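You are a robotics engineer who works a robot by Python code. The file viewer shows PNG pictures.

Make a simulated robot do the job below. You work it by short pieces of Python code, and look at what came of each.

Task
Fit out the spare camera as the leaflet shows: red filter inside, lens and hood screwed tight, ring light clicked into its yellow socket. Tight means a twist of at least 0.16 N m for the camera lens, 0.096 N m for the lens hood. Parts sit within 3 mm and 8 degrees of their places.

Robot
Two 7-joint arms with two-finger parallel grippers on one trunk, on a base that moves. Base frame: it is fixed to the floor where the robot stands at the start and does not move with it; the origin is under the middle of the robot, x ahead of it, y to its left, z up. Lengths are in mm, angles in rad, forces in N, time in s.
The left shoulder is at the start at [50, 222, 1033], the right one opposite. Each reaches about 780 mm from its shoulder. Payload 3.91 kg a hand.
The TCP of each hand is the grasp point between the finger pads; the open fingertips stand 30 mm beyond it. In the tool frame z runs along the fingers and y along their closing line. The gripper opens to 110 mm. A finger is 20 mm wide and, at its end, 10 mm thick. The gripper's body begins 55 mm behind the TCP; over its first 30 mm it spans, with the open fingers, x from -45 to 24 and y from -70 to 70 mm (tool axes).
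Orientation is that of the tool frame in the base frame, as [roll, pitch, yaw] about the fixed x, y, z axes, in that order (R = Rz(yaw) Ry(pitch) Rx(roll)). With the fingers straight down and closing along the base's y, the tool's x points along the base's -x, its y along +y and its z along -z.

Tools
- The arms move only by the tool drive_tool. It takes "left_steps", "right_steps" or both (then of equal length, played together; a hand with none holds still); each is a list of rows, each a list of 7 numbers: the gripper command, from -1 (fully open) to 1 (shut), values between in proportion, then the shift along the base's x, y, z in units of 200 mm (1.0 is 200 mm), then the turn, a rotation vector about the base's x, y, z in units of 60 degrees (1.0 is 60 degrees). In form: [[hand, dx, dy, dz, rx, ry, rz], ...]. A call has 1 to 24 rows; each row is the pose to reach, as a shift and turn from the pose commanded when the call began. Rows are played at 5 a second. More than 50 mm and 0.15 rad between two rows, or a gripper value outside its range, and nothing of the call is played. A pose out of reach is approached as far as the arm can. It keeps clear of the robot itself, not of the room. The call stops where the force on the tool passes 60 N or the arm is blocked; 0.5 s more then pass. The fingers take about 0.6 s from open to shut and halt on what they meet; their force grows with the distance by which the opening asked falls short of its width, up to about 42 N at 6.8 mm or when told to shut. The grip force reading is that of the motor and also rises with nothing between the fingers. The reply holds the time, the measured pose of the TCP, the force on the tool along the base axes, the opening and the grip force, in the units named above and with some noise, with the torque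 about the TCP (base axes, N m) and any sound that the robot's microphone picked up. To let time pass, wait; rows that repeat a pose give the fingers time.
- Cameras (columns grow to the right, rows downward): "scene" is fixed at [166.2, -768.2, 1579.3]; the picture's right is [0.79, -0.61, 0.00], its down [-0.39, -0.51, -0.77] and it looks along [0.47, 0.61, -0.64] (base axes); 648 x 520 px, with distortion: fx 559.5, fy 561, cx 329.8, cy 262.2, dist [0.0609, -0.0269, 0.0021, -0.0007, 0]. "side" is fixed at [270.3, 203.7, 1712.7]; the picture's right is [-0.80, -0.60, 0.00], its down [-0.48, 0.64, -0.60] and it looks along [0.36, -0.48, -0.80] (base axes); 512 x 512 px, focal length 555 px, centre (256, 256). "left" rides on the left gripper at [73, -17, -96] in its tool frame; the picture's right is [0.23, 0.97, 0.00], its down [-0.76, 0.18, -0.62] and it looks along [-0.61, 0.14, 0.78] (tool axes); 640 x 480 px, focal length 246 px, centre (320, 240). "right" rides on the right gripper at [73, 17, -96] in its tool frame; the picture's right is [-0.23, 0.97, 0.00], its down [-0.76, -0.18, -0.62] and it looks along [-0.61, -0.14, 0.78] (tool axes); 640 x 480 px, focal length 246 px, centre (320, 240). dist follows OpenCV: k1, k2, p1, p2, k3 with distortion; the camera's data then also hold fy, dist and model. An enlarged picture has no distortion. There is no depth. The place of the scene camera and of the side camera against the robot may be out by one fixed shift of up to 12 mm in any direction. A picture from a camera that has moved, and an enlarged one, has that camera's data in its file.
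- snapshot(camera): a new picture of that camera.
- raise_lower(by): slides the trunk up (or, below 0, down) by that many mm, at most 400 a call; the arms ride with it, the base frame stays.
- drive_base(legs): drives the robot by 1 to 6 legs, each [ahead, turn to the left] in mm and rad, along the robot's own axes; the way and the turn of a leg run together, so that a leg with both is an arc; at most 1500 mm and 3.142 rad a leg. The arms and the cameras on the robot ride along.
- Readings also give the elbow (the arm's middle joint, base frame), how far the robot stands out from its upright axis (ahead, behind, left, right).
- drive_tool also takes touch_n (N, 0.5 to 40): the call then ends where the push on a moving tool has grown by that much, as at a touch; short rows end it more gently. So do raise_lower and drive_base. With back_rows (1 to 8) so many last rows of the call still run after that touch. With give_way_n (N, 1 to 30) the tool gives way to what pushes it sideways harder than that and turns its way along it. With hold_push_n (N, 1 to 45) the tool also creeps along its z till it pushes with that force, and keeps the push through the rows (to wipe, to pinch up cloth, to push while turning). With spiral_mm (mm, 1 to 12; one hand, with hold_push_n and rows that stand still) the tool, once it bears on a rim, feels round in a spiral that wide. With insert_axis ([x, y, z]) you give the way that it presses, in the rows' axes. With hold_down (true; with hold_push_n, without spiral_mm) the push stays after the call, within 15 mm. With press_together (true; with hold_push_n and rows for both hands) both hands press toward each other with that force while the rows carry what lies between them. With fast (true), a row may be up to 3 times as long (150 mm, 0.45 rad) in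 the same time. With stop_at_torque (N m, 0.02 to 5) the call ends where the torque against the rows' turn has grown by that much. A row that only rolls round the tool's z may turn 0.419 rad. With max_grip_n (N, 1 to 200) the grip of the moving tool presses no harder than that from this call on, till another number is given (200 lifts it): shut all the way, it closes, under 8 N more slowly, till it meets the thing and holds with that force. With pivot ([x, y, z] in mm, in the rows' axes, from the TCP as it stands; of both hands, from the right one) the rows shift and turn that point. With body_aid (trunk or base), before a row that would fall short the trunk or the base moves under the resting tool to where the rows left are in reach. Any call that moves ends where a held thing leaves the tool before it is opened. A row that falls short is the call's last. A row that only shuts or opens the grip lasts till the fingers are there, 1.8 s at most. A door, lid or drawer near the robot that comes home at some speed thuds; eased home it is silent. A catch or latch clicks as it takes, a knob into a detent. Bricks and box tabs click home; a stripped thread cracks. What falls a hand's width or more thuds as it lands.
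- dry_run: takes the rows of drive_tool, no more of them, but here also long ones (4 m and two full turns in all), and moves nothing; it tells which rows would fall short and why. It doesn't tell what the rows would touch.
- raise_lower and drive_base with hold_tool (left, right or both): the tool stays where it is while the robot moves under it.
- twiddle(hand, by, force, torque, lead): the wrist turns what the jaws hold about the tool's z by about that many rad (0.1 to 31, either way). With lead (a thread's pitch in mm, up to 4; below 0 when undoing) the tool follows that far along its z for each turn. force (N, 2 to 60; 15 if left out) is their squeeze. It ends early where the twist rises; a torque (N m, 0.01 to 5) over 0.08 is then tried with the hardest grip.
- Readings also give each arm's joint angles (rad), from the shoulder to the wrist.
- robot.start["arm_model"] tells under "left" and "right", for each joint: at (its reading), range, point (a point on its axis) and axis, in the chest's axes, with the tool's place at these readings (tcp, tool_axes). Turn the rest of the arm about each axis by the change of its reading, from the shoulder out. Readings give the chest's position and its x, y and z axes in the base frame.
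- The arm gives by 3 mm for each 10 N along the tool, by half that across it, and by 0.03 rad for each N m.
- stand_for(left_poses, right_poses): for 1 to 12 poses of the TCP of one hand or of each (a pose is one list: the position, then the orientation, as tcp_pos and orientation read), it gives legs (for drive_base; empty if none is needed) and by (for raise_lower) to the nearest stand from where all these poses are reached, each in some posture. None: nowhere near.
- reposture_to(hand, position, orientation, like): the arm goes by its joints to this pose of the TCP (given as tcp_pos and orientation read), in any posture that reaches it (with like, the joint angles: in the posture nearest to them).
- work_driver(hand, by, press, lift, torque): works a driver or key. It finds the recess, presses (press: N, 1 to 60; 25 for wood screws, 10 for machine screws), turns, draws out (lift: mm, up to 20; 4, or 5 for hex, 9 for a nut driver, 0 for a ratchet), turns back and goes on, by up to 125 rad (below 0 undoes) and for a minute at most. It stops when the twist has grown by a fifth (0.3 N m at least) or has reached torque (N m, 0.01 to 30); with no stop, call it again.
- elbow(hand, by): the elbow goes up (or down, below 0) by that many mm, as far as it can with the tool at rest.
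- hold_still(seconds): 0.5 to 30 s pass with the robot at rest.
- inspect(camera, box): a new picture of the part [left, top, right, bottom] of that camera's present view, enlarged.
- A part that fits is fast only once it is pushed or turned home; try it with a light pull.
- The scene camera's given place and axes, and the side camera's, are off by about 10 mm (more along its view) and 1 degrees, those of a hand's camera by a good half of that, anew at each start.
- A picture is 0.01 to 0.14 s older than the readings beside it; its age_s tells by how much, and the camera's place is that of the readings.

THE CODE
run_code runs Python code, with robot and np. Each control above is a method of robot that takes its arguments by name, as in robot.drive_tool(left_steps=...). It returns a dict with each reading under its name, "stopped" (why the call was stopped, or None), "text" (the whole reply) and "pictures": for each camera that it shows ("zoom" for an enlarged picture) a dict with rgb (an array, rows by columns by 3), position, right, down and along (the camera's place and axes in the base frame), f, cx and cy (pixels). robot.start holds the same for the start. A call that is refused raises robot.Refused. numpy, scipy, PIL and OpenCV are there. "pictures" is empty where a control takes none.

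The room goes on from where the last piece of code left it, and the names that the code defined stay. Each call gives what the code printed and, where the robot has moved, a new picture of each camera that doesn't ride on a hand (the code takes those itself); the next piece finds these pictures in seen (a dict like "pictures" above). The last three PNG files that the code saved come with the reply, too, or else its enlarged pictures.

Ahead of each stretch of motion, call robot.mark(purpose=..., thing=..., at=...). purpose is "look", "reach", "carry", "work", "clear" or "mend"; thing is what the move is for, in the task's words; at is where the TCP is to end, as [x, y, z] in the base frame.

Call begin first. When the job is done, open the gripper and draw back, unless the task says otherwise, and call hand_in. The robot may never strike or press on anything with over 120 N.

Request:
begin()

```text
The code runs in /workdir/runs/start0.
t: 0.0
left_tcp_pos: [302.2, 157.4, 1137.4]
left_orientation: [-3.141, -0.001, -3.141]
left_wrist_force: [0.6, -0.3, -0.3]
left_wrist_torque: [0.02, 0.0, 0.0]
left_finger_gap: 110.1
left_grasp_force: 0.1
left_joint angles: [2.288, 0.71, -1.388, 1.808, 2.321, -2.011, 1.328]
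left_elbow: [229.7, 401.8, 1193.3]
right_tcp_pos: [319.1, -125.3, 1048.5]
right_orientation: [3.139, 0.0, 3.14]
right_wrist_force: [0.8, 0.3, 0.3]
right_wrist_torque: [0.04, 0.02, 0.02]
right_finger_gap: 109.9
right_grasp_force: 0.1
right_joint angles: [1.831, 0.625, -1.11, 2.0, -1.084, 2.011, -1.604]
right_elbow: [289.8, -383.7, 1106.6]
trunk travel left (down, up): [-275.0, 207.0]
robot x, y, heading: [0.8, 0.2, -0.001]
stands out: [368.0, 293.0, 466.0, 450.0]
chest position: [1.1, 0.2, 1033.9]
chest axes: [[1.0, 0.0, 0.0], [0.0, 1.0, 0.0], [0.0, 0.0, 1.0]]
at 0 s; pictures: scene, side
```

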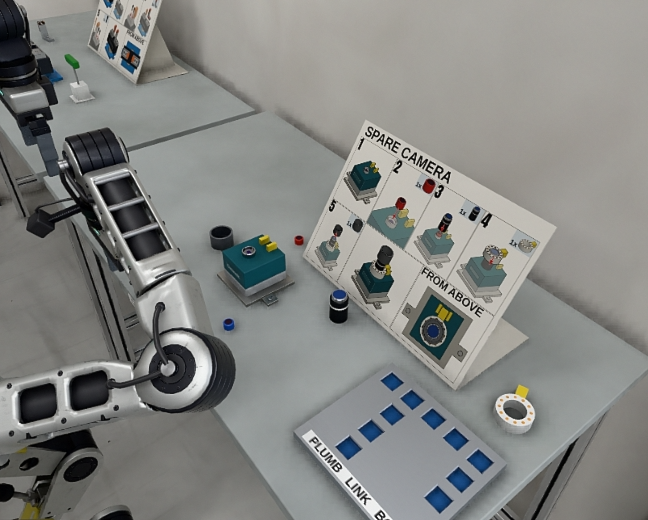

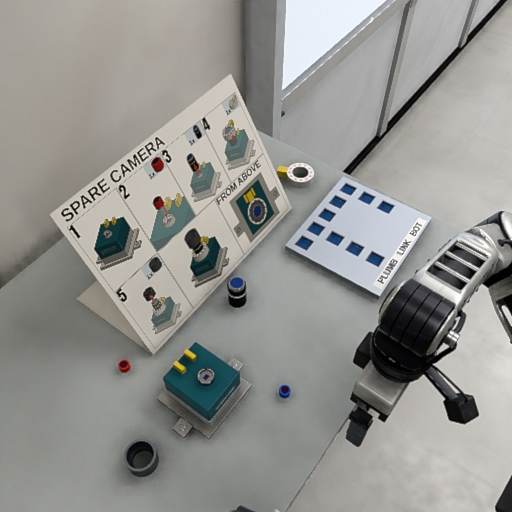

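```python
from PIL import Image
import numpy as np
def sv(p,name,scale=1):
    im=Image.fromarray(np.asarray(p['rgb']).astype(np.uint8))
    if scale!=1: im=im.resize((int(im.width*scale),int(im.height*scale)),Image.LANCZOS)
    im.save(name)
def insp(cam,box,name=None,scale=1):
    r=robot.inspect(camera=cam,box=box)
    p=r['pictures']['zoom']
    if name: sv(p,name,scale)
    return p
print(robot.start.keys())
print({k:v for k,v in robot.start['pictures']['scene'].items() if k!='rgb'})
p=insp('scene',[295,110,565,400],'a.png')
print({k:(v if k!='rgb' else v.shape) for k,v in p.items()})
p=insp('side',[40,65,300,365],'b.png')
print(robot.start['arm_model'])
```

```text
dict_keys(['stopped', 'text', 't', 'left_tcp_pos', 'left_orientation', 'left_wrist_force', 'left_wrist_torque', 'left_finger_gap', 'left_grasp_force', 'left_joint angles', 'left_elbow', 'right_tcp_pos', 'right_orientation', 'right_wrist_force', 'right_wrist_torque', 'right_finger_gap', 'right_grasp_force', 'right_joint angles', 'right_elbow', 'trunk travel left (down, up)', 'robot x, y, heading', 'stands out', 'chest position', 'chest axes', 'pictures', 'arm_model'])
{'position': array([ 166.2, -768.2, 1579.3]), 'right': array([ 0.7907, -0.6123,  0.    ]), 'down': array([-0.3925, -0.5069, -0.7674]), 'along': array([ 0.4699,  0.6068, -0.6411]), 'f': 559.5, 'cx': 329.8, 'cy': 262.2, 'fy': 561.0, 'dist': array([ 0.0609, -0.0269,  0.0021, -0.0007,  0.    ]), 'model': 'radial', 'age_s': 0.027}
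{'position': array([ 166.2, -768.2, 1579.3]), 'right': array([ 0.7907, -0.6123,  0.    ]), 'down': array([-0.3925, -0.5069, -0.7674]), 'along': array([ 0.4699,  0.6068, -0.6411]), 'f': 1009.5, 'cx': 144.9, 'cy': 272.9, 'age_s': 0.027, 'rgb': (520, 648, 3)}
{'left': {'at': [2.28848, 0.70983, -1.38841, 1.80868, 2.32059, -2.0101, 1.32767], 'range': [[-1.15192, 2.96706], [-0.40143, 2.56563], [-2.56563, 2.56563], [0.03491, 2.51327], [-2.86234, 2.86234], [-2.00713, 2.00713], [-3.00197, 3.00197]], 'point': [[50.0, 157.8, 0.0], [50.0, 222.2, 0.0], [101.0, 280.4, 44.5], [227.3, 401.3, 159.6], [260.3, 329.5, 211.1], [303.1, 157.4, 294.3], [303.0, 157.4, 239.3]], 'axis': [[0.0, -1.0, 0.0], [-0.6577, 0.0, 0.7533], [-0.5714, -0.6517, -0.4988], [0.7358, -0.1376, -0.663], [-0.2185, 0.8785, -0.4249], [-0.9705, -0.241, 0.0008], [0.0009, -0.0002, 1.0]], 'slides': [False, False, False, False, False, False, False], 'tcp': [302.9, 157.5, 104.3], 'tool_axes': [[-1.0, -0.0002, 0.0009], [-0.0002, 1.0, 0.0002], [-0.0009, 0.0002, -1.0]]}, 'right': {'at': [1.83015, 0.62465, -1.10933, 2.00015, -1.08298, 2.00992, -1.60378], 'range': [[-1.15192, 2.96706], [-0.40143, 2.56563], [-2.56563, 2.56563], [0.03491, 2.51327], [-2.86234, 2.86234], [-2.00713, 2.00713], [-3.00197, 3.00197]], 'point': [[50.0, -157.8, 0.0], [50.0, -222.2, 0.0], [120.0, -274.5, 18.6], [291.2, -381.8, 73.2], [311.5, -303.1, 121.0], [317.4, -126.1, 204.6], [317.4, -126.0, 149.6]], 'axis': [[0.0, -1.0, 0.0], [0.2564, 0.0, -0.9666], [0.784, -0.5849, 0.208], [-0.4813, -0.3612, 0.7987], [0.0301, 0.9038, 0.4269], [-0.9994, 0.0335, -0.0003], [0.0004, 0.0019, -1.0]], 'slides': [False, False, False, False, False, False, False], 'tcp': [317.4, -125.7, 14.6], 'tool_axes': [[-1.0, 0.0005, -0.0004], [0.0005, 1.0, 0.0019], [0.0004, 0.0019, -1.0]]}}
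at 0 s; pictures: a.png, b.png
```

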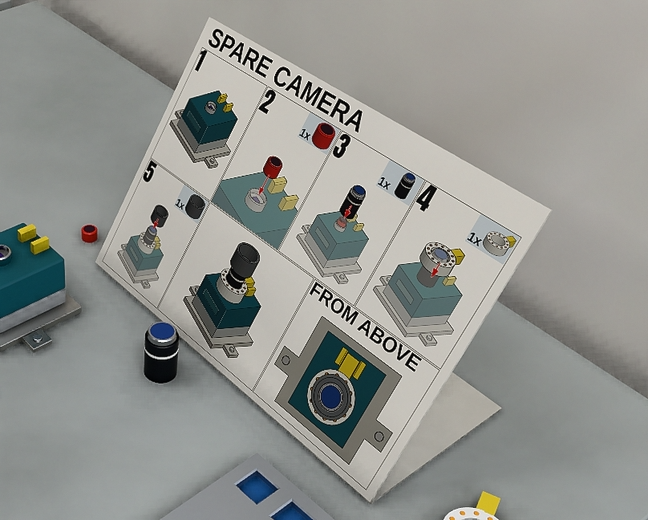

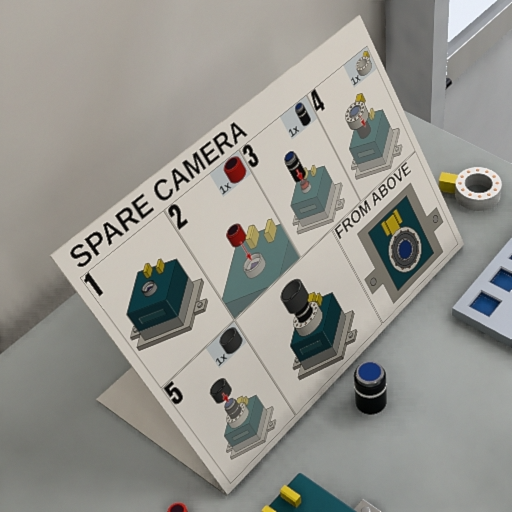

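```python
p=insp('scene',[360,160,460,260],'a.png',1.5)
p=insp('scene',[410,190,550,310],'b.png',1.5)
p=insp('scene',[395,270,495,375],'c.png',1.5)
```

```text
at 0 s; pictures: a.png, b.png, c.png
```

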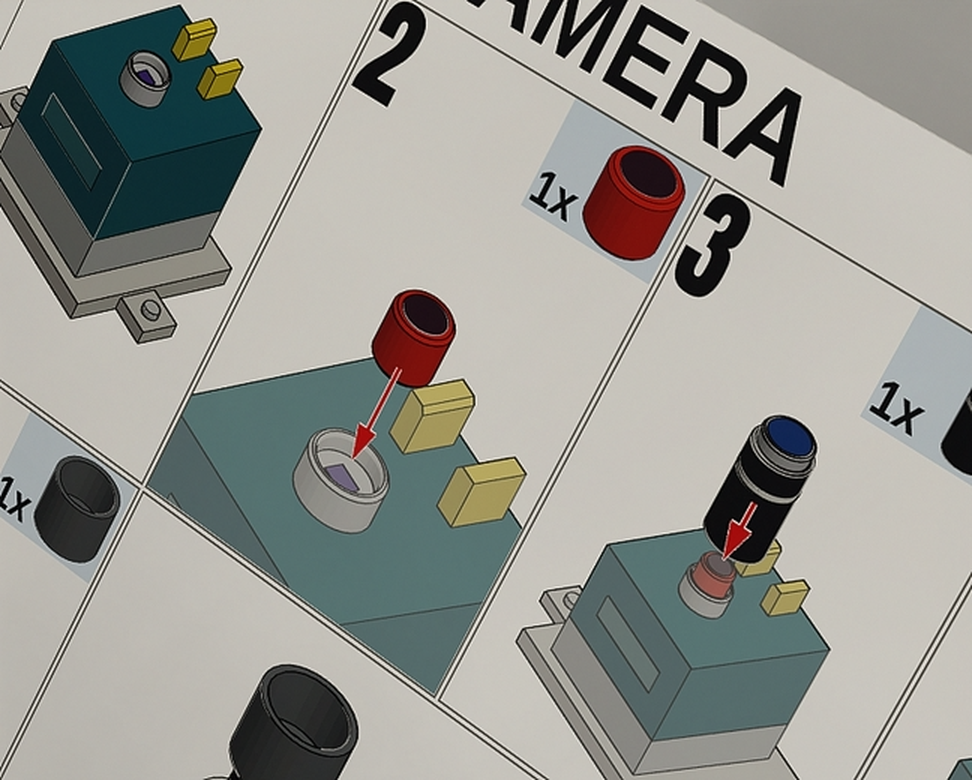

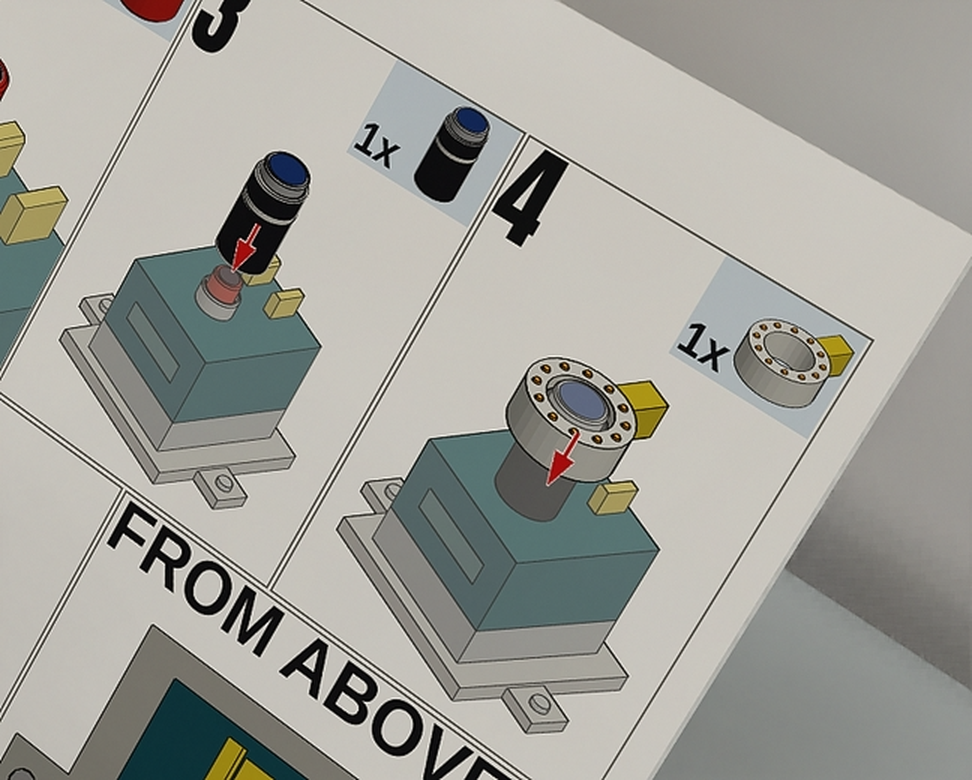

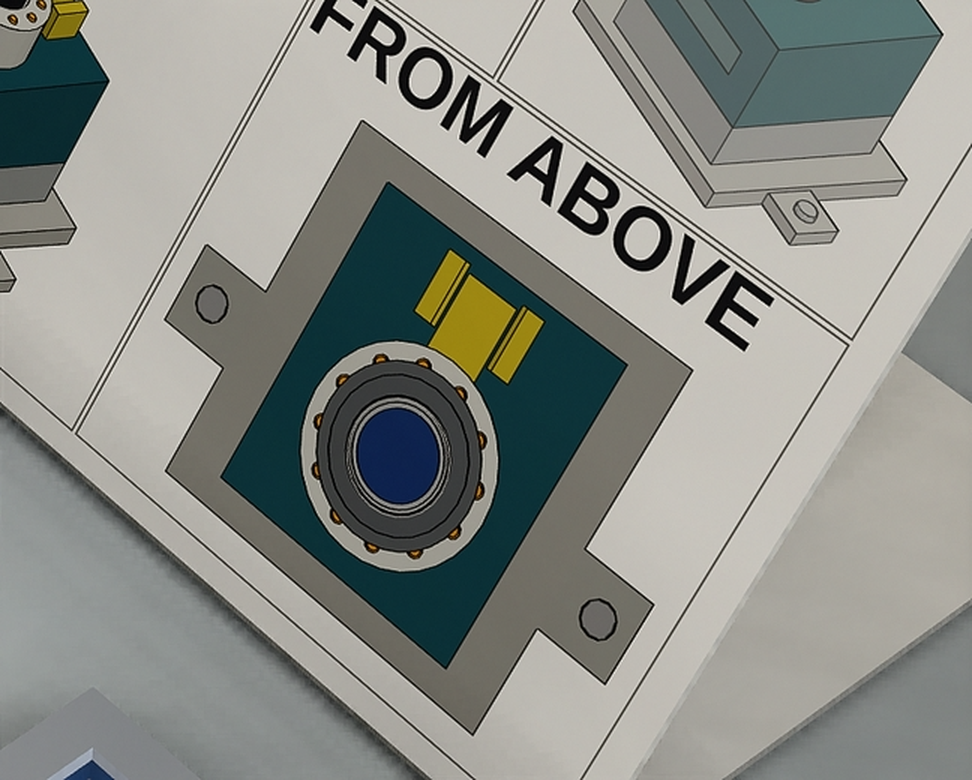

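```python
p=insp('scene',[305,200,415,315],'a.png',1.5)
p=insp('scene',[200,215,315,315],'b.png',1.5)
p=insp('side',[150,330,260,440],'c.png',1.5)
```

```text
at 0 s; pictures: a.png, b.png, c.png
```

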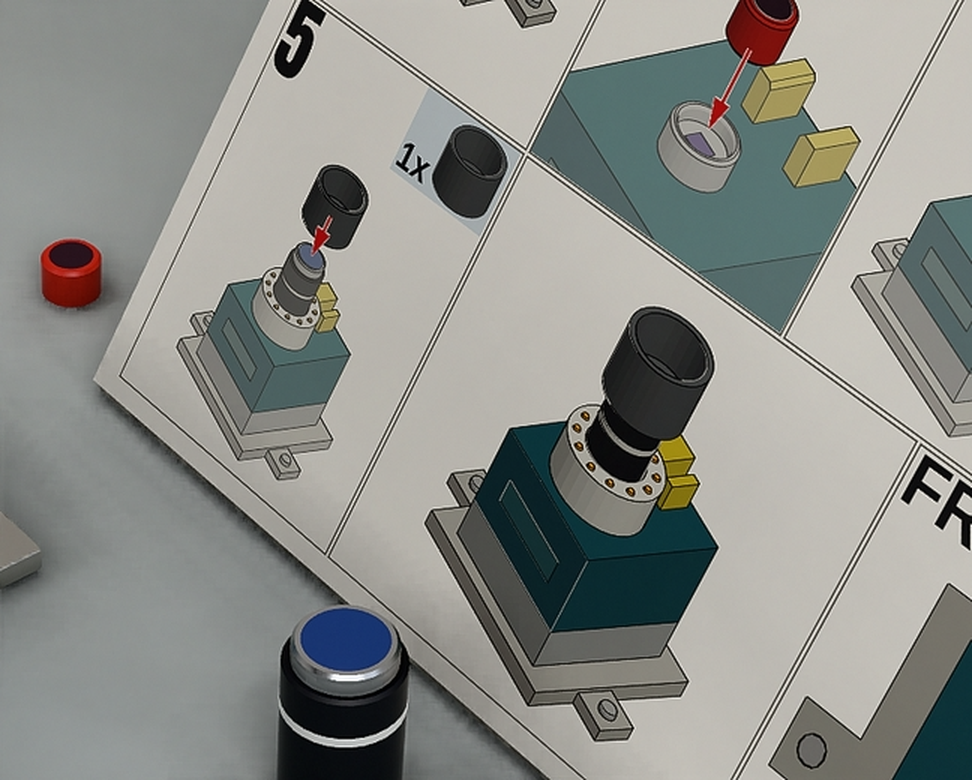

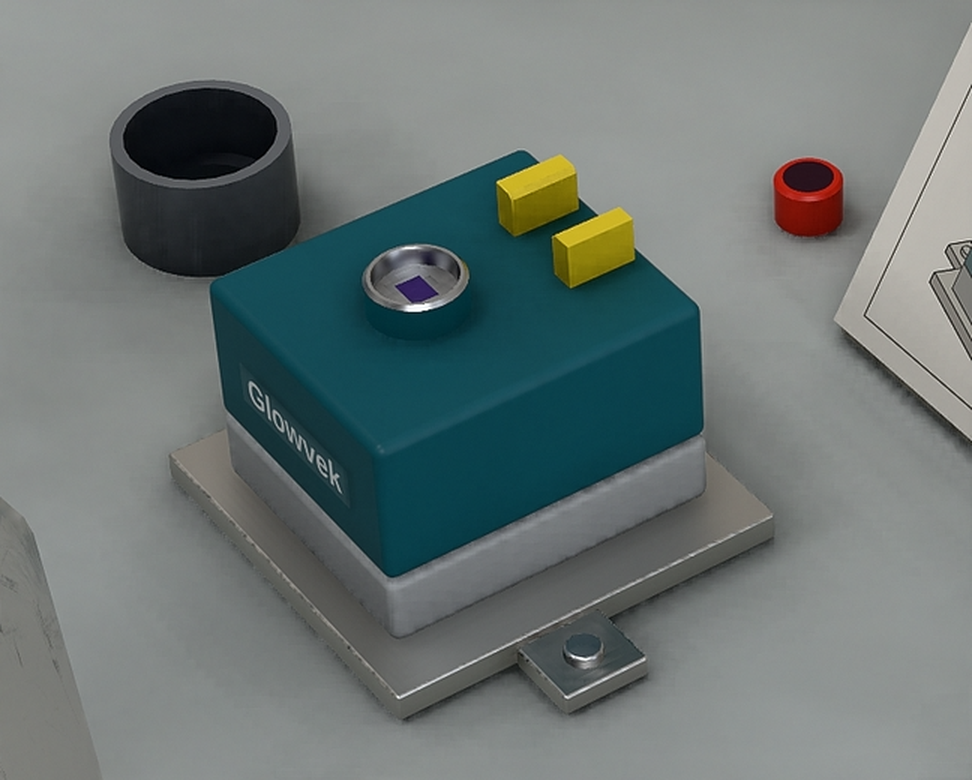

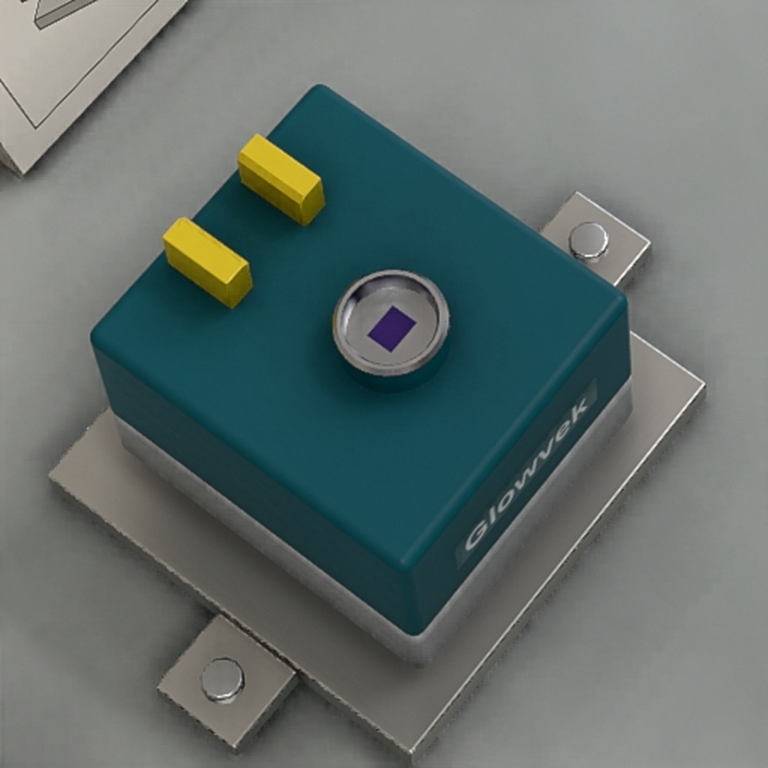

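```python
Z={}
def zoom(cam,c,half,key):
    if cam=='scene': box=[c[0]-half*648/520,c[1]-half,c[0]+half*648/520,c[1]+half]
    else: box=[c[0]-half,c[1]-half,c[0]+half,c[1]+half]
    box=[int(round(b)) for b in box]
    Z[key]=insp(cam,box)
    return Z[key]
def pair(k,name):
    a=np.asarray(Z[k+'_sc']['rgb']);b=np.asarray(Z[k+'_si']['rgb'])
    im=np.zeros((520,648+512,3),np.uint8);im[:,:648]=a;im[:512,648:]=b
    Image.fromarray(im).save(name)
zoom('scene',(515,410),43,'ring_sc');zoom('side',(297,175),43,'ring_si')
zoom('scene',(339,306),43,'lens_sc');zoom('side',(237,292),43,'lens_si')
zoom('scene',(221,238),43,'hood_sc');zoom('side',(141,458),43,'hood_si')
zoom('scene',(299,240),43,'red_sc');zoom('side',(124,366),43,'red_si')
zoom('scene',(229,325),43,'blue_sc');zoom('side',(284,391),43,'blue_si')
zoom('scene',(256,268),43,'body_sc');zoom('side',(205,388),55,'body_si')
pair('ring','a.png');pair('lens','b.png');pair('hood','c.png')
```

```text
at 0 s; pictures: a.png, b.png, c.png
```

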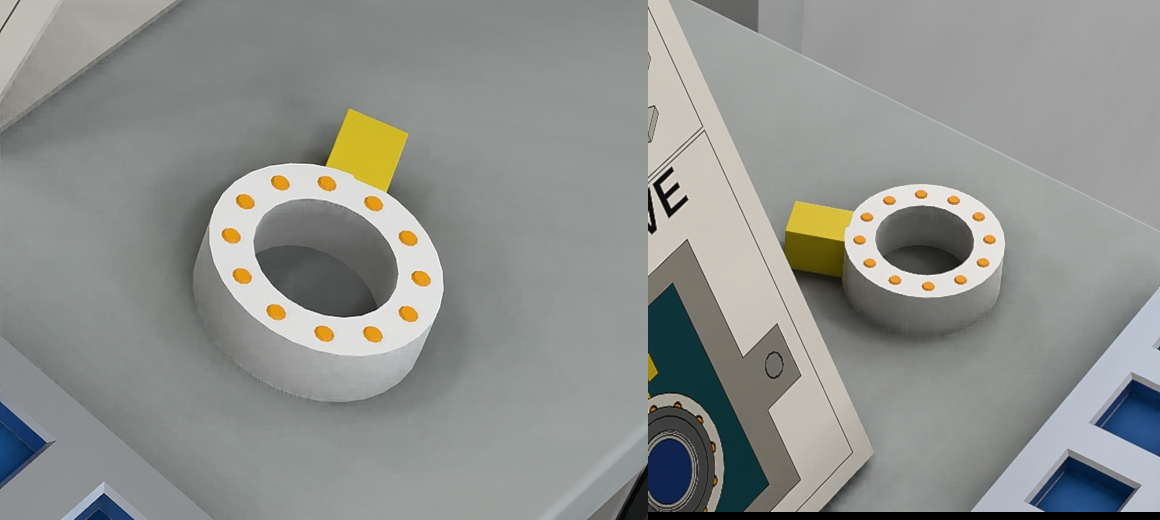

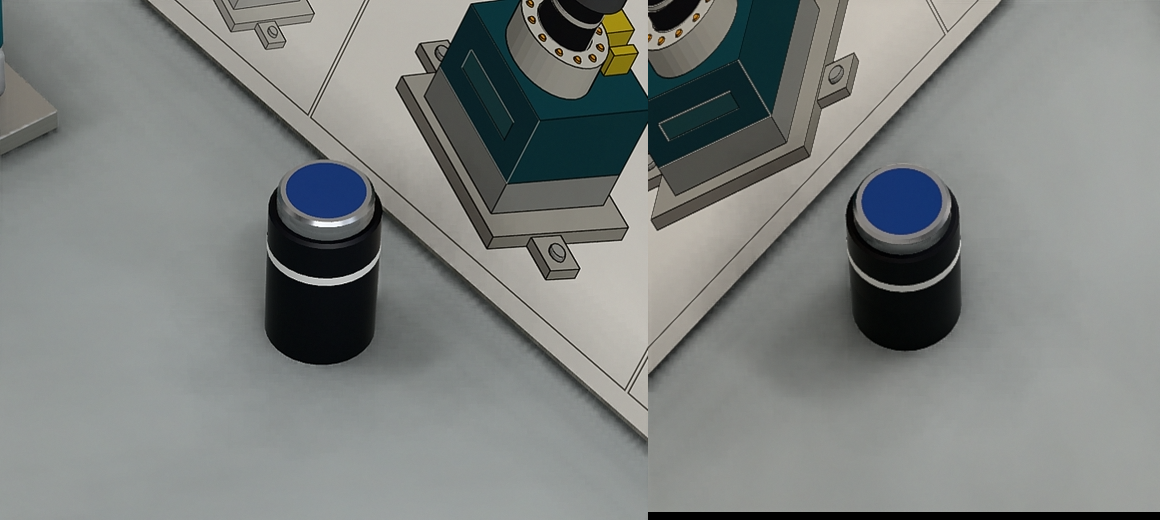

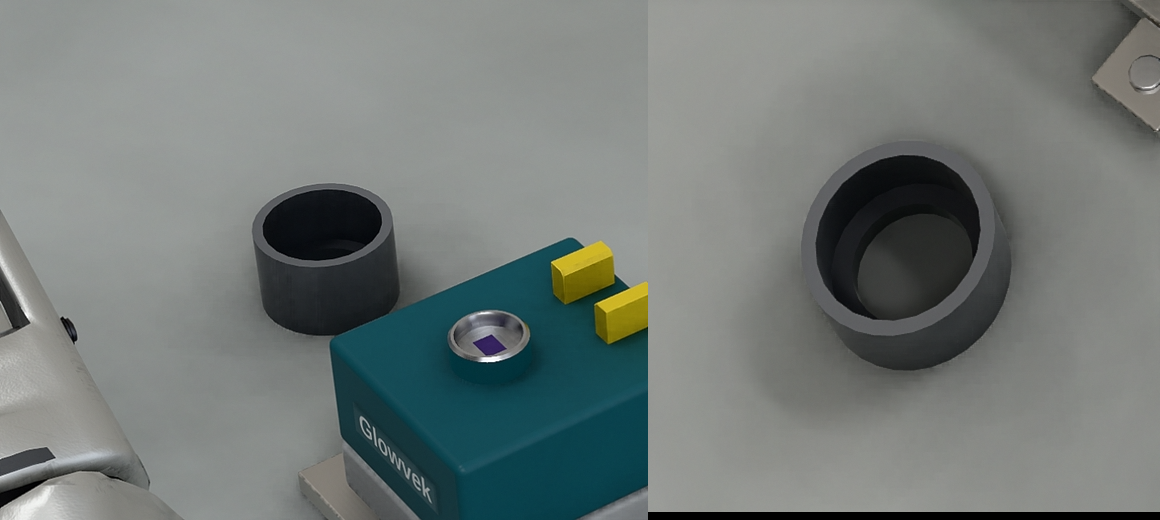

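```python
pair('red','a.png');pair('blue','b.png');pair('body','c.png')
for k,p in Z.items(): print(k,p['f'],p['cx'],p['cy'])
```

```text
ring_sc 3401.5 -789.7 -625.3
ring_si 3306.1 11.9 738.2
lens_sc 3361.0 268.6 -2.0
lens_si 3306.1 369.1 41.7
hood_sc 3381.1 978.5 405.6
hood_si 3306.1 940.7 -946.6
red_sc 3361.0 508.4 393.0
red_si 3306.1 1041.9 -398.9
blue_sc 3376.1 929.0 -116.6
blue_si 3306.1 89.3 -547.7
body_sc 3368.6 766.8 225.2
body_si 2584.7 493.4 -358.4
at 0 s; pictures: a.png, b.png, c.png
```

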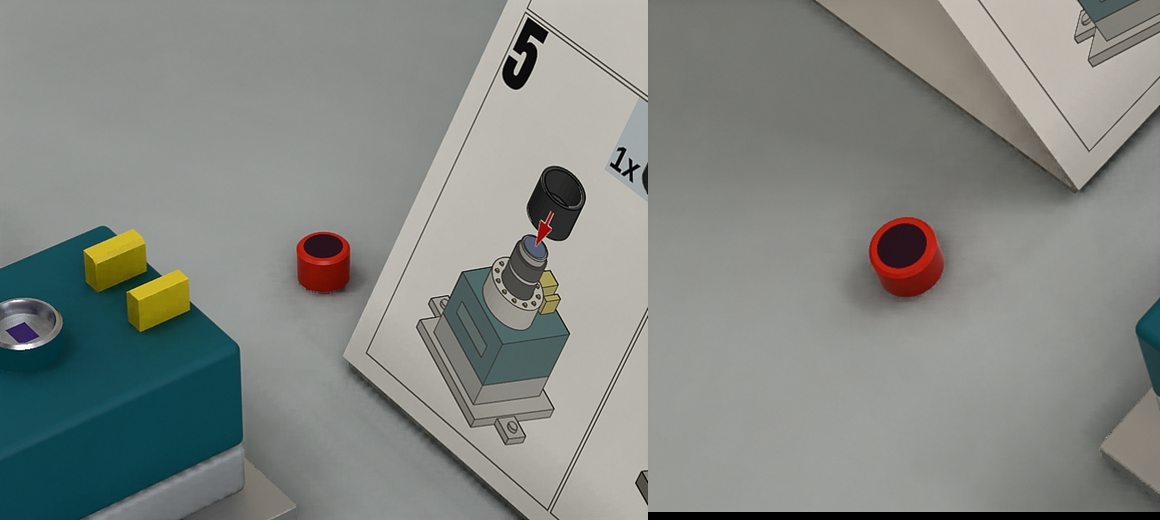

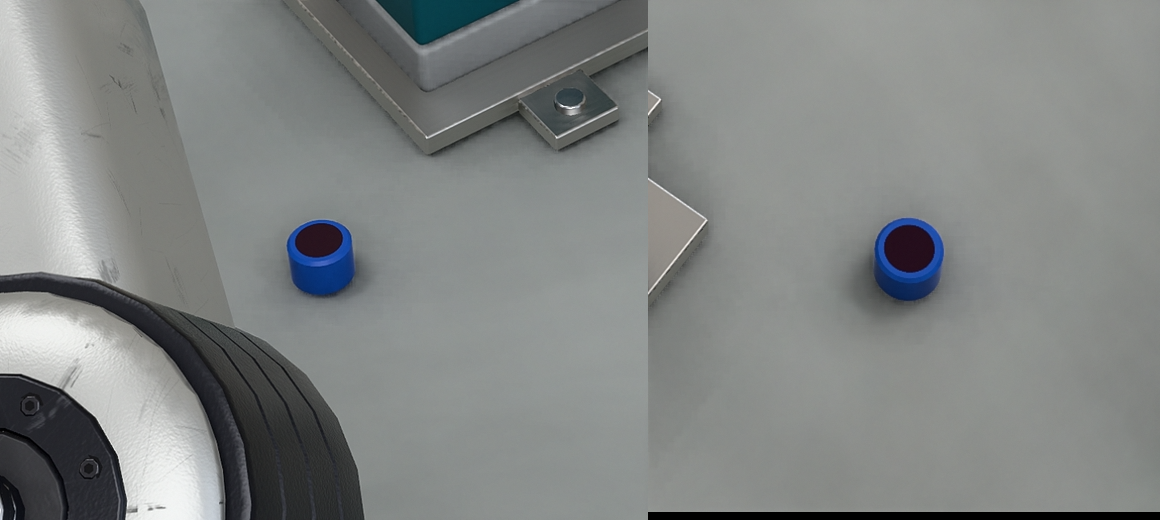

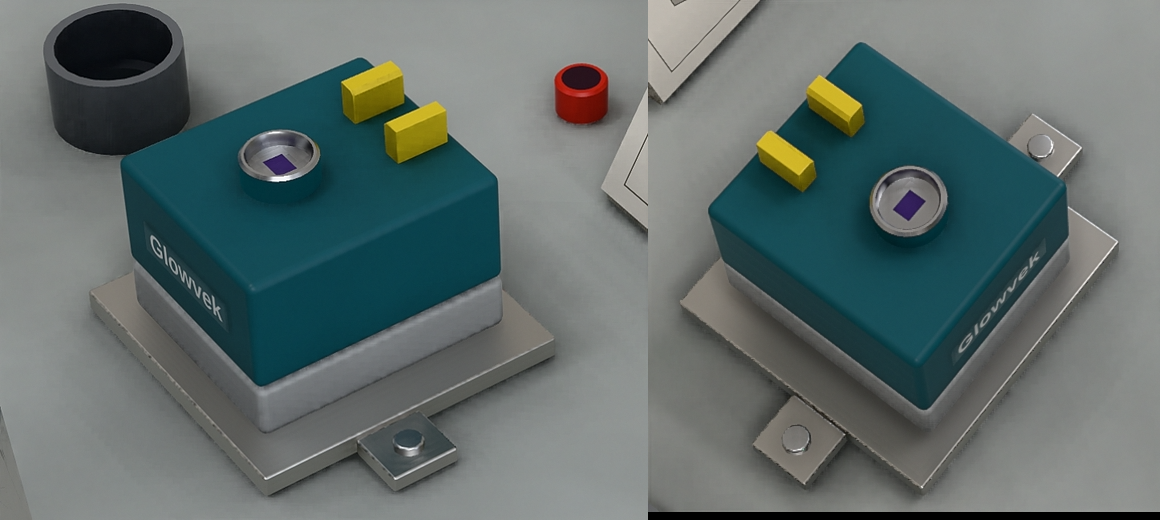

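```python
def ray(p,u,v):
    d=np.array(p['along'])+np.array(p['right'])*(u-p['cx'])/p['f']+np.array(p['down'])*(v-p['cy'])/p.get('fy',p['f'])
    return np.array(p['position'],float),d/np.linalg.norm(d)
def tri(rs):
    A=np.zeros((3,3));b=np.zeros(3)
    for o,d in rs:
        M=np.eye(3)-np.outer(d,d);A+=M;b+=M@o
    x=np.linalg.solve(A,b)
    return x,[round(float(np.linalg.norm(np.cross(x-o,d))),1) for o,d in rs]
def proj(p,X):
    d=np.array(X,float)-p['position'];z=d@p['along']
    return np.stack([p['cx']+p['f']*(d@p['right'])/z,p['cy']+p.get('fy',p['f'])*(d@p['down'])/z],-1)
def onz(p,u,v,z):
    o,d=ray(p,u,v);return o+d*(z-o[2])/d[2]
np.set_printoptions(precision=2,suppress=True,linewidth=150)
obs={'ring':('ring',(326,258),(924.5,240)),'lens':('lens',(326,190),(902,201)),'hood':('hood',(323,224.5),(898,237)),
'red':('red',(323,245),(902,245)),'blue':('blue',(319,239.5),(909.5,248)),'mount':('body',(279,155),(908.5,201.5)),
'boltR':('body',(408,439),(1040.5,146))}
for k,(z,a,b) in obs.items():
    print(k,*tri([ray(Z[z+'_sc'],*a),ray(Z[z+'_si'],b[0]-648,b[1])]))
L0=robot.snapshot(camera='left');R0=robot.snapshot(camera='right')
sv(L0['pictures']['left'],'a.png',1.5);sv(R0['pictures']['right'],'b.png',1.5)
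print(R0['text']);print({k:v for k,v in R0['pictures']['right'].items() if k!='rgb'})
```

```text
ring [ 704.31 -536.89  871.57] [7.9, 7.9]
lens [ 622.58 -212.51  909.9 ] [4.9, 4.9]
hood [558.69  99.84 888.05] [3.1, 3.1]
red [689.3    7.26 870.33] [4.3, 4.3]
blue [ 450.43 -116.85  871.44] [4.0, 4.0]
mount [545.01 -38.66 934.15] [3.2, 3.2]
boltR [ 544.58 -104.82  865.  ] [4.3, 4.3]
taken
{'position': array([ 245.5, -108.6, 1144.6]), 'right': array([0.23, 0.97, 0.  ]), 'down': array([ 0.76, -0.18,  0.62]), 'along': array([ 0.61, -0.14, -0.78]), 'f': 246.2, 'cx': 320.0, 'cy': 240.0, 'age_s': 0.035}
at 0 s; pictures: a.png, b.png
```

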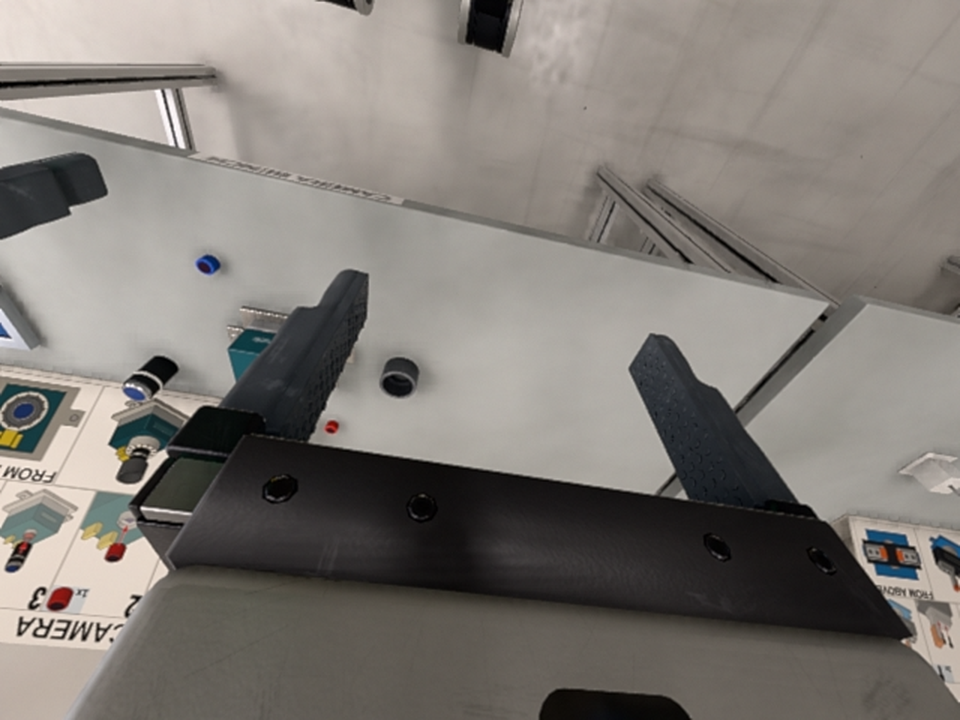

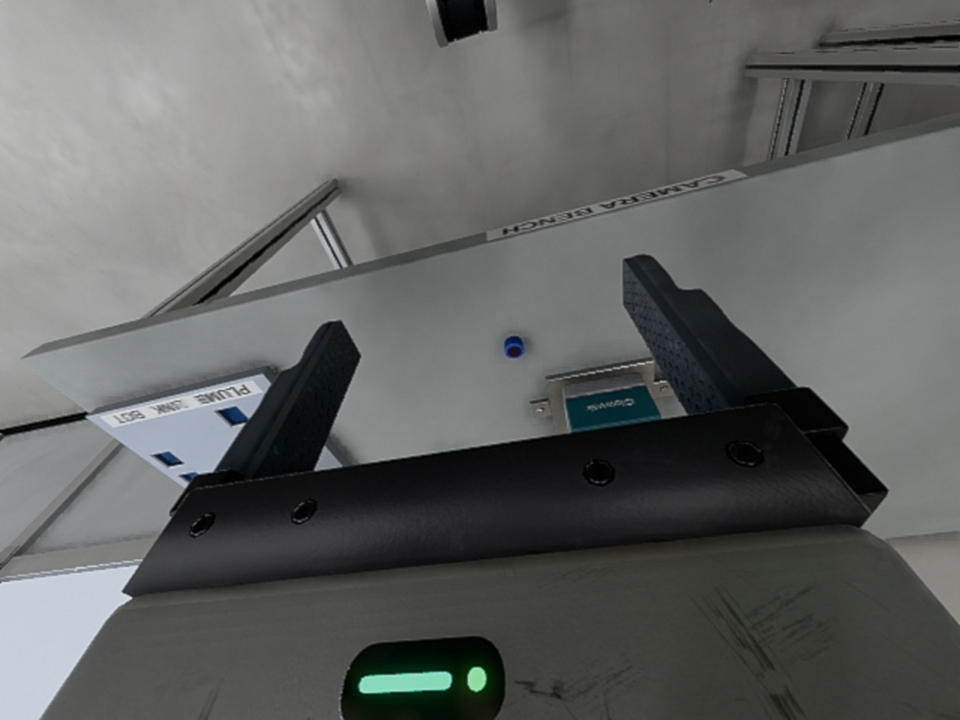

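```python
from PIL import ImageDraw
def zoom(cam,c,half,key):
    asp={'scene':648/520,'side':1,'left':4/3,'right':4/3}[cam]
    W,H={'scene':(648,520),'side':(512,512),'left':(640,480),'right':(640,480)}[cam]
    hw=half*asp
    cx=min(max(c[0],hw),W-hw);cy=min(max(c[1],half),H-half)
    box=[int(round(b)) for b in [cx-hw,cy-half,cx+hw,cy+half]]
    Z[key]=insp(cam,box);Z[key]['cam']=cam
    return Z[key]
for k in Z: Z[k]['cam']='scene' if k.endswith('_sc') else 'side'
def show(keys,name):
    ims=[np.asarray(Z[k]['rgb']) for k in keys]
    H=max(i.shape[0] for i in ims);im=np.zeros((H,650*len(ims),3),np.uint8)
    for j,i in enumerate(ims): im[:i.shape[0],650*j:650*j+i.shape[1]]=i
    Image.fromarray(im).save(name)
zoom('side',(370,405),50,'rf_si');zoom('scene',(55,140),55,'lf_sc')
zoom('right',(390,255),50,'r0a');zoom('right',(130,285),70,'r0b')
zoom('left',(245,265),45,'l0a');zoom('left',(130,220),60,'l0b')
show(['lf_sc','rf_si'],'a.png');show(['r0a','r0b'],'b.png');show(['l0a','l0b'],'c.png')
```

```text
at 0 s; pictures: a.png, b.png, c.png
```

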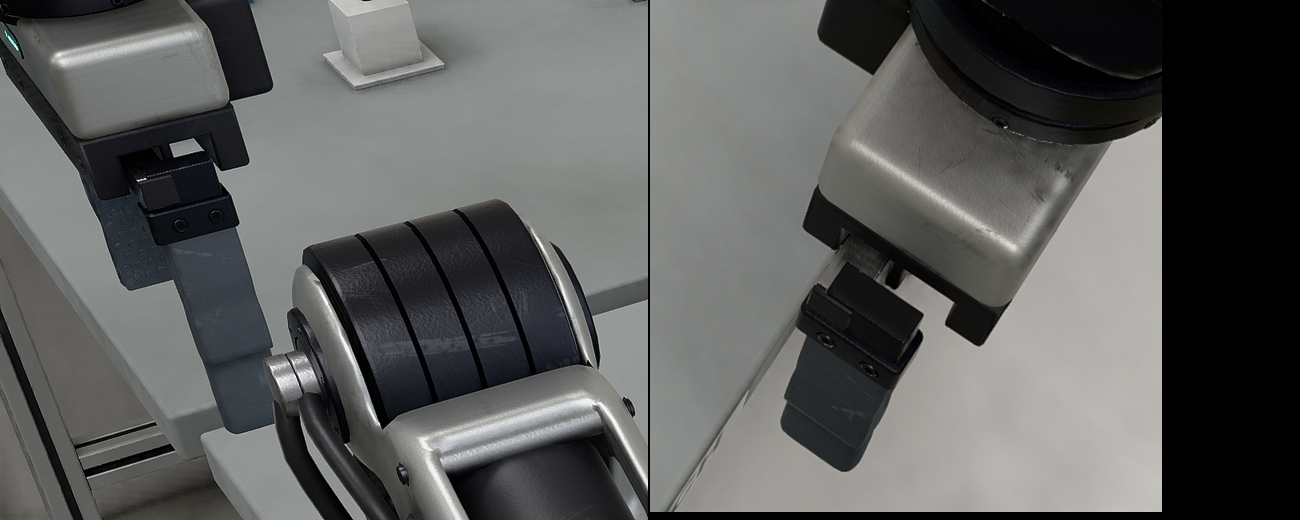

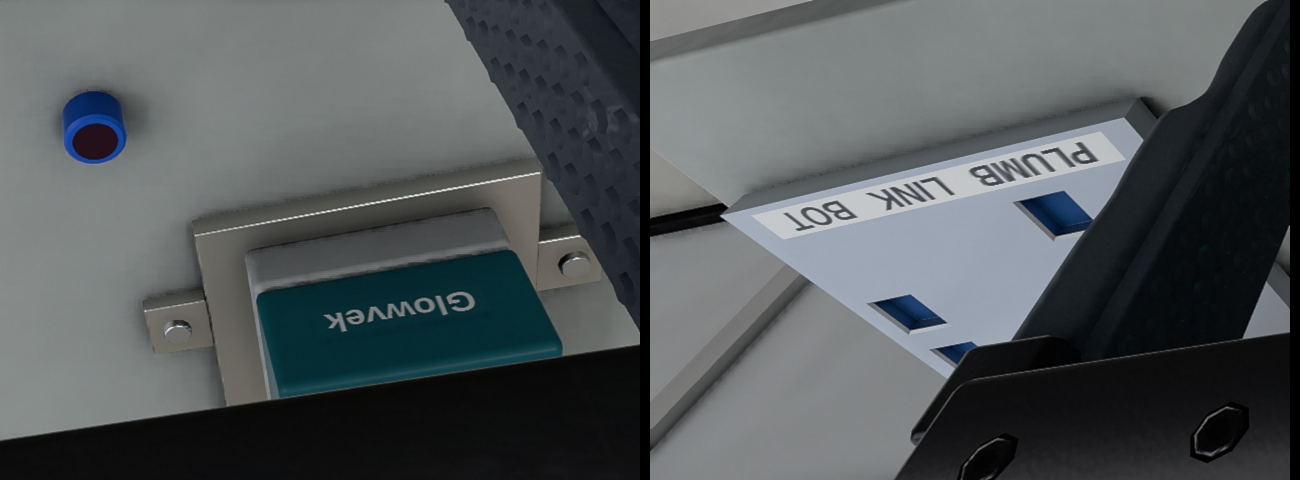

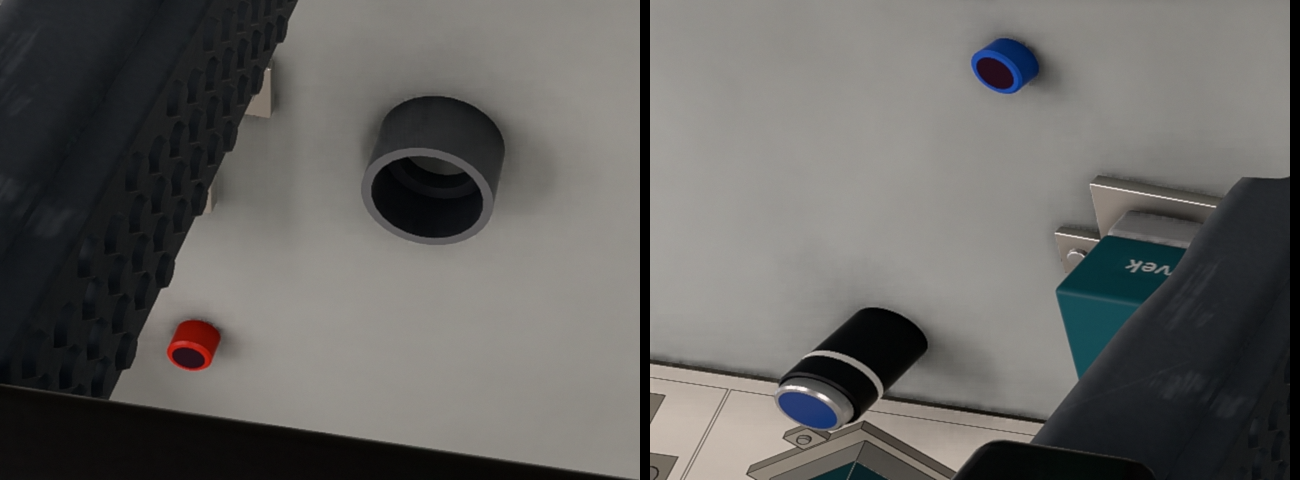

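```python
zoom('right',(222,235),40,'r0f1');zoom('right',(435,195),40,'r0f2')
zoom('left',(228,205),40,'l0f1');zoom('left',(440,245),40,'l0f2')
zoom('scene',(350,440),60,'brd_sc');zoom('side',(358,235),80,'brd_si')
show(['r0f1','r0f2'],'a.png');show(['l0f1','l0f2'],'b.png');show(['brd_sc','brd_si'],'c.png')
```

```text
at 0 s; pictures: a.png, b.png, c.png
```

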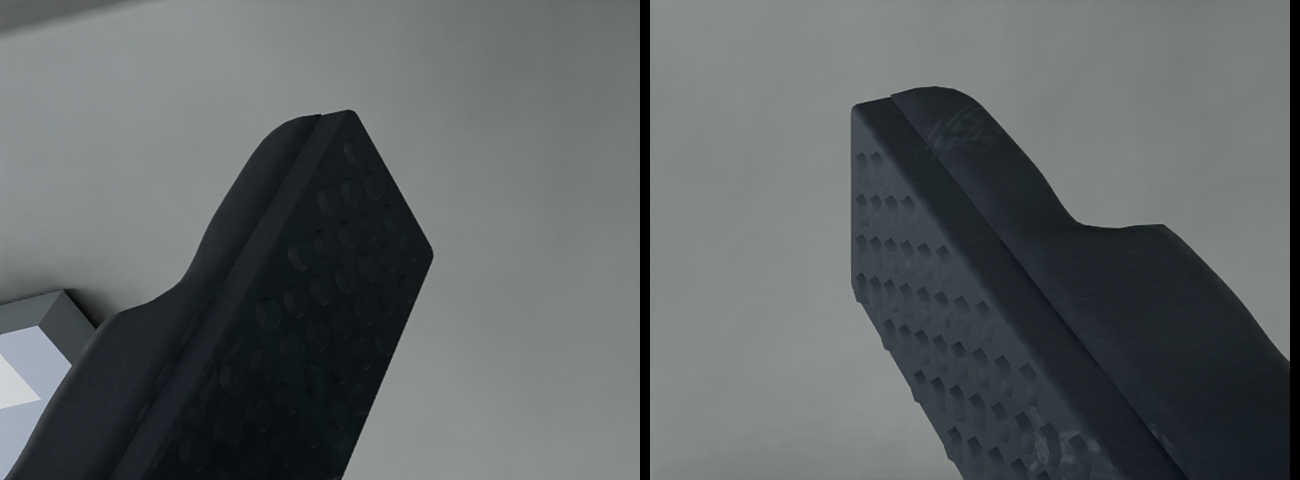

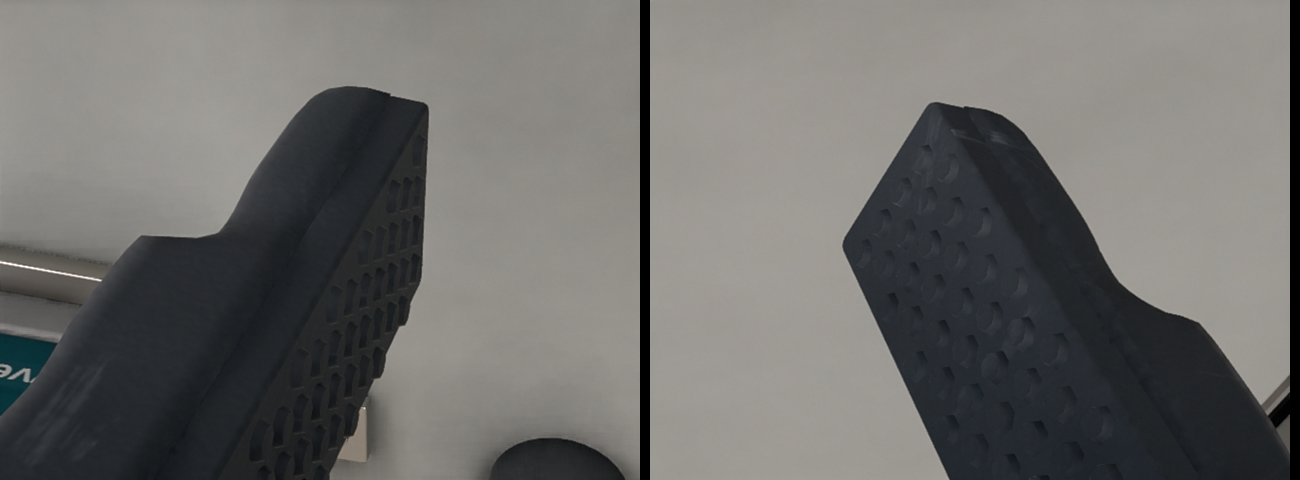

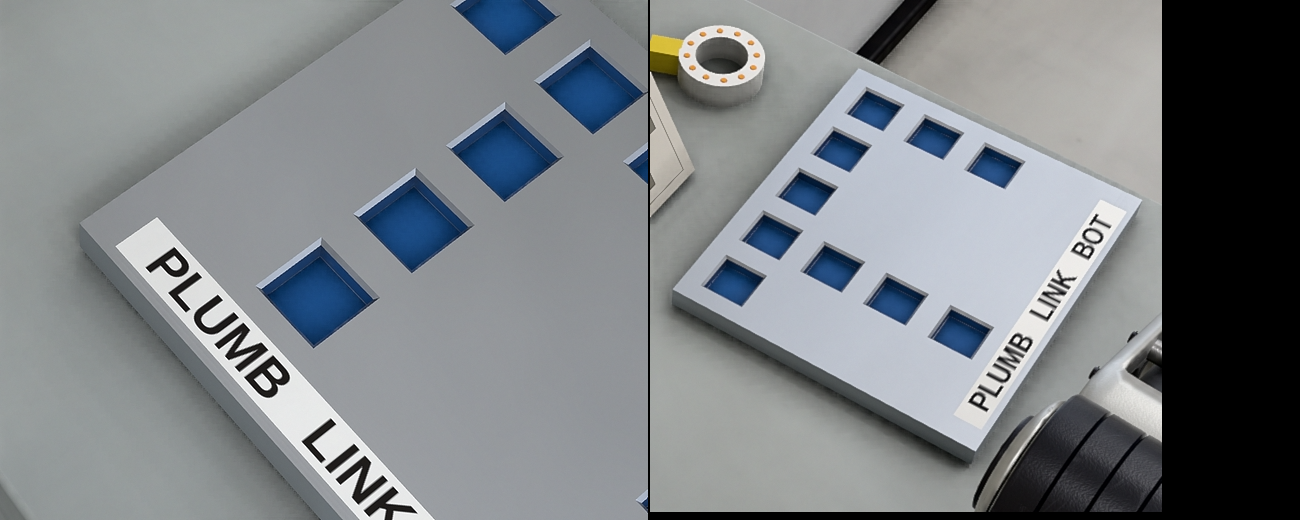

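```python
np.set_printoptions(precision=4,suppress=True,linewidth=150)
for k in ['r0a','r0b','r0f1','r0f2','l0a','l0b','l0f1']:
    print(k,Z[k]['position'],Z[k]['right'],Z[k]['down'],Z[k]['along'])
print(R0.keys())
zoom('scene',(366,125),43,'lfTL_sc');zoom('side',(52,215),43,'lfTL_si')
zoom('scene',(550,228),43,'lfTR_sc');zoom('side',(232,80),43,'lfTR_si')
zoom('scene',(450,415),65,'brd2_sc');zoom('left',(40,300),45,'l0c')
show(['lfTL_sc','lfTL_si'],'a.png');show(['lfTR_sc','lfTR_si'],'b.png');show(['brd2_sc','l0c'],'c.png')
```

```text
r0a [ 245.5 -108.6 1144.6] [0.228  0.9736 0.002 ] [ 0.7609 -0.1795  0.6236] [ 0.6076 -0.1406 -0.7818]
r0b [ 245.5 -108.6 1144.6] [0.228  0.9736 0.002 ] [ 0.7609 -0.1795  0.6236] [ 0.6076 -0.1406 -0.7818]
r0f1 [ 245.5 -108.6 1144.6] [0.228  0.9736 0.002 ] [ 0.7609 -0.1795  0.6236] [ 0.6076 -0.1406 -0.7818]
r0f2 [ 245.5 -108.6 1144.6] [0.228  0.9736 0.002 ] [ 0.7609 -0.1795  0.6236] [ 0.6076 -0.1406 -0.7818]
l0a [ 230.8  139.7 1233.4] [-0.2269  0.9739 -0.0016] [0.7622 0.1786 0.6222] [ 0.6062  0.14   -0.7829]
l0b [ 230.8  139.7 1233.4] [-0.2269  0.9739 -0.0016] [0.7622 0.1786 0.6222] [ 0.6062  0.14   -0.7829]
l0f1 [ 230.8  139.7 1233.4] [-0.2269  0.9739 -0.0016] [0.7622 0.1786 0.6222] [ 0.6062  0.14   -0.7829]
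dict_keys(['stopped', 'text', 'taken', 'pictures'])
at 0 s; pictures: a.png, b.png, c.png
```

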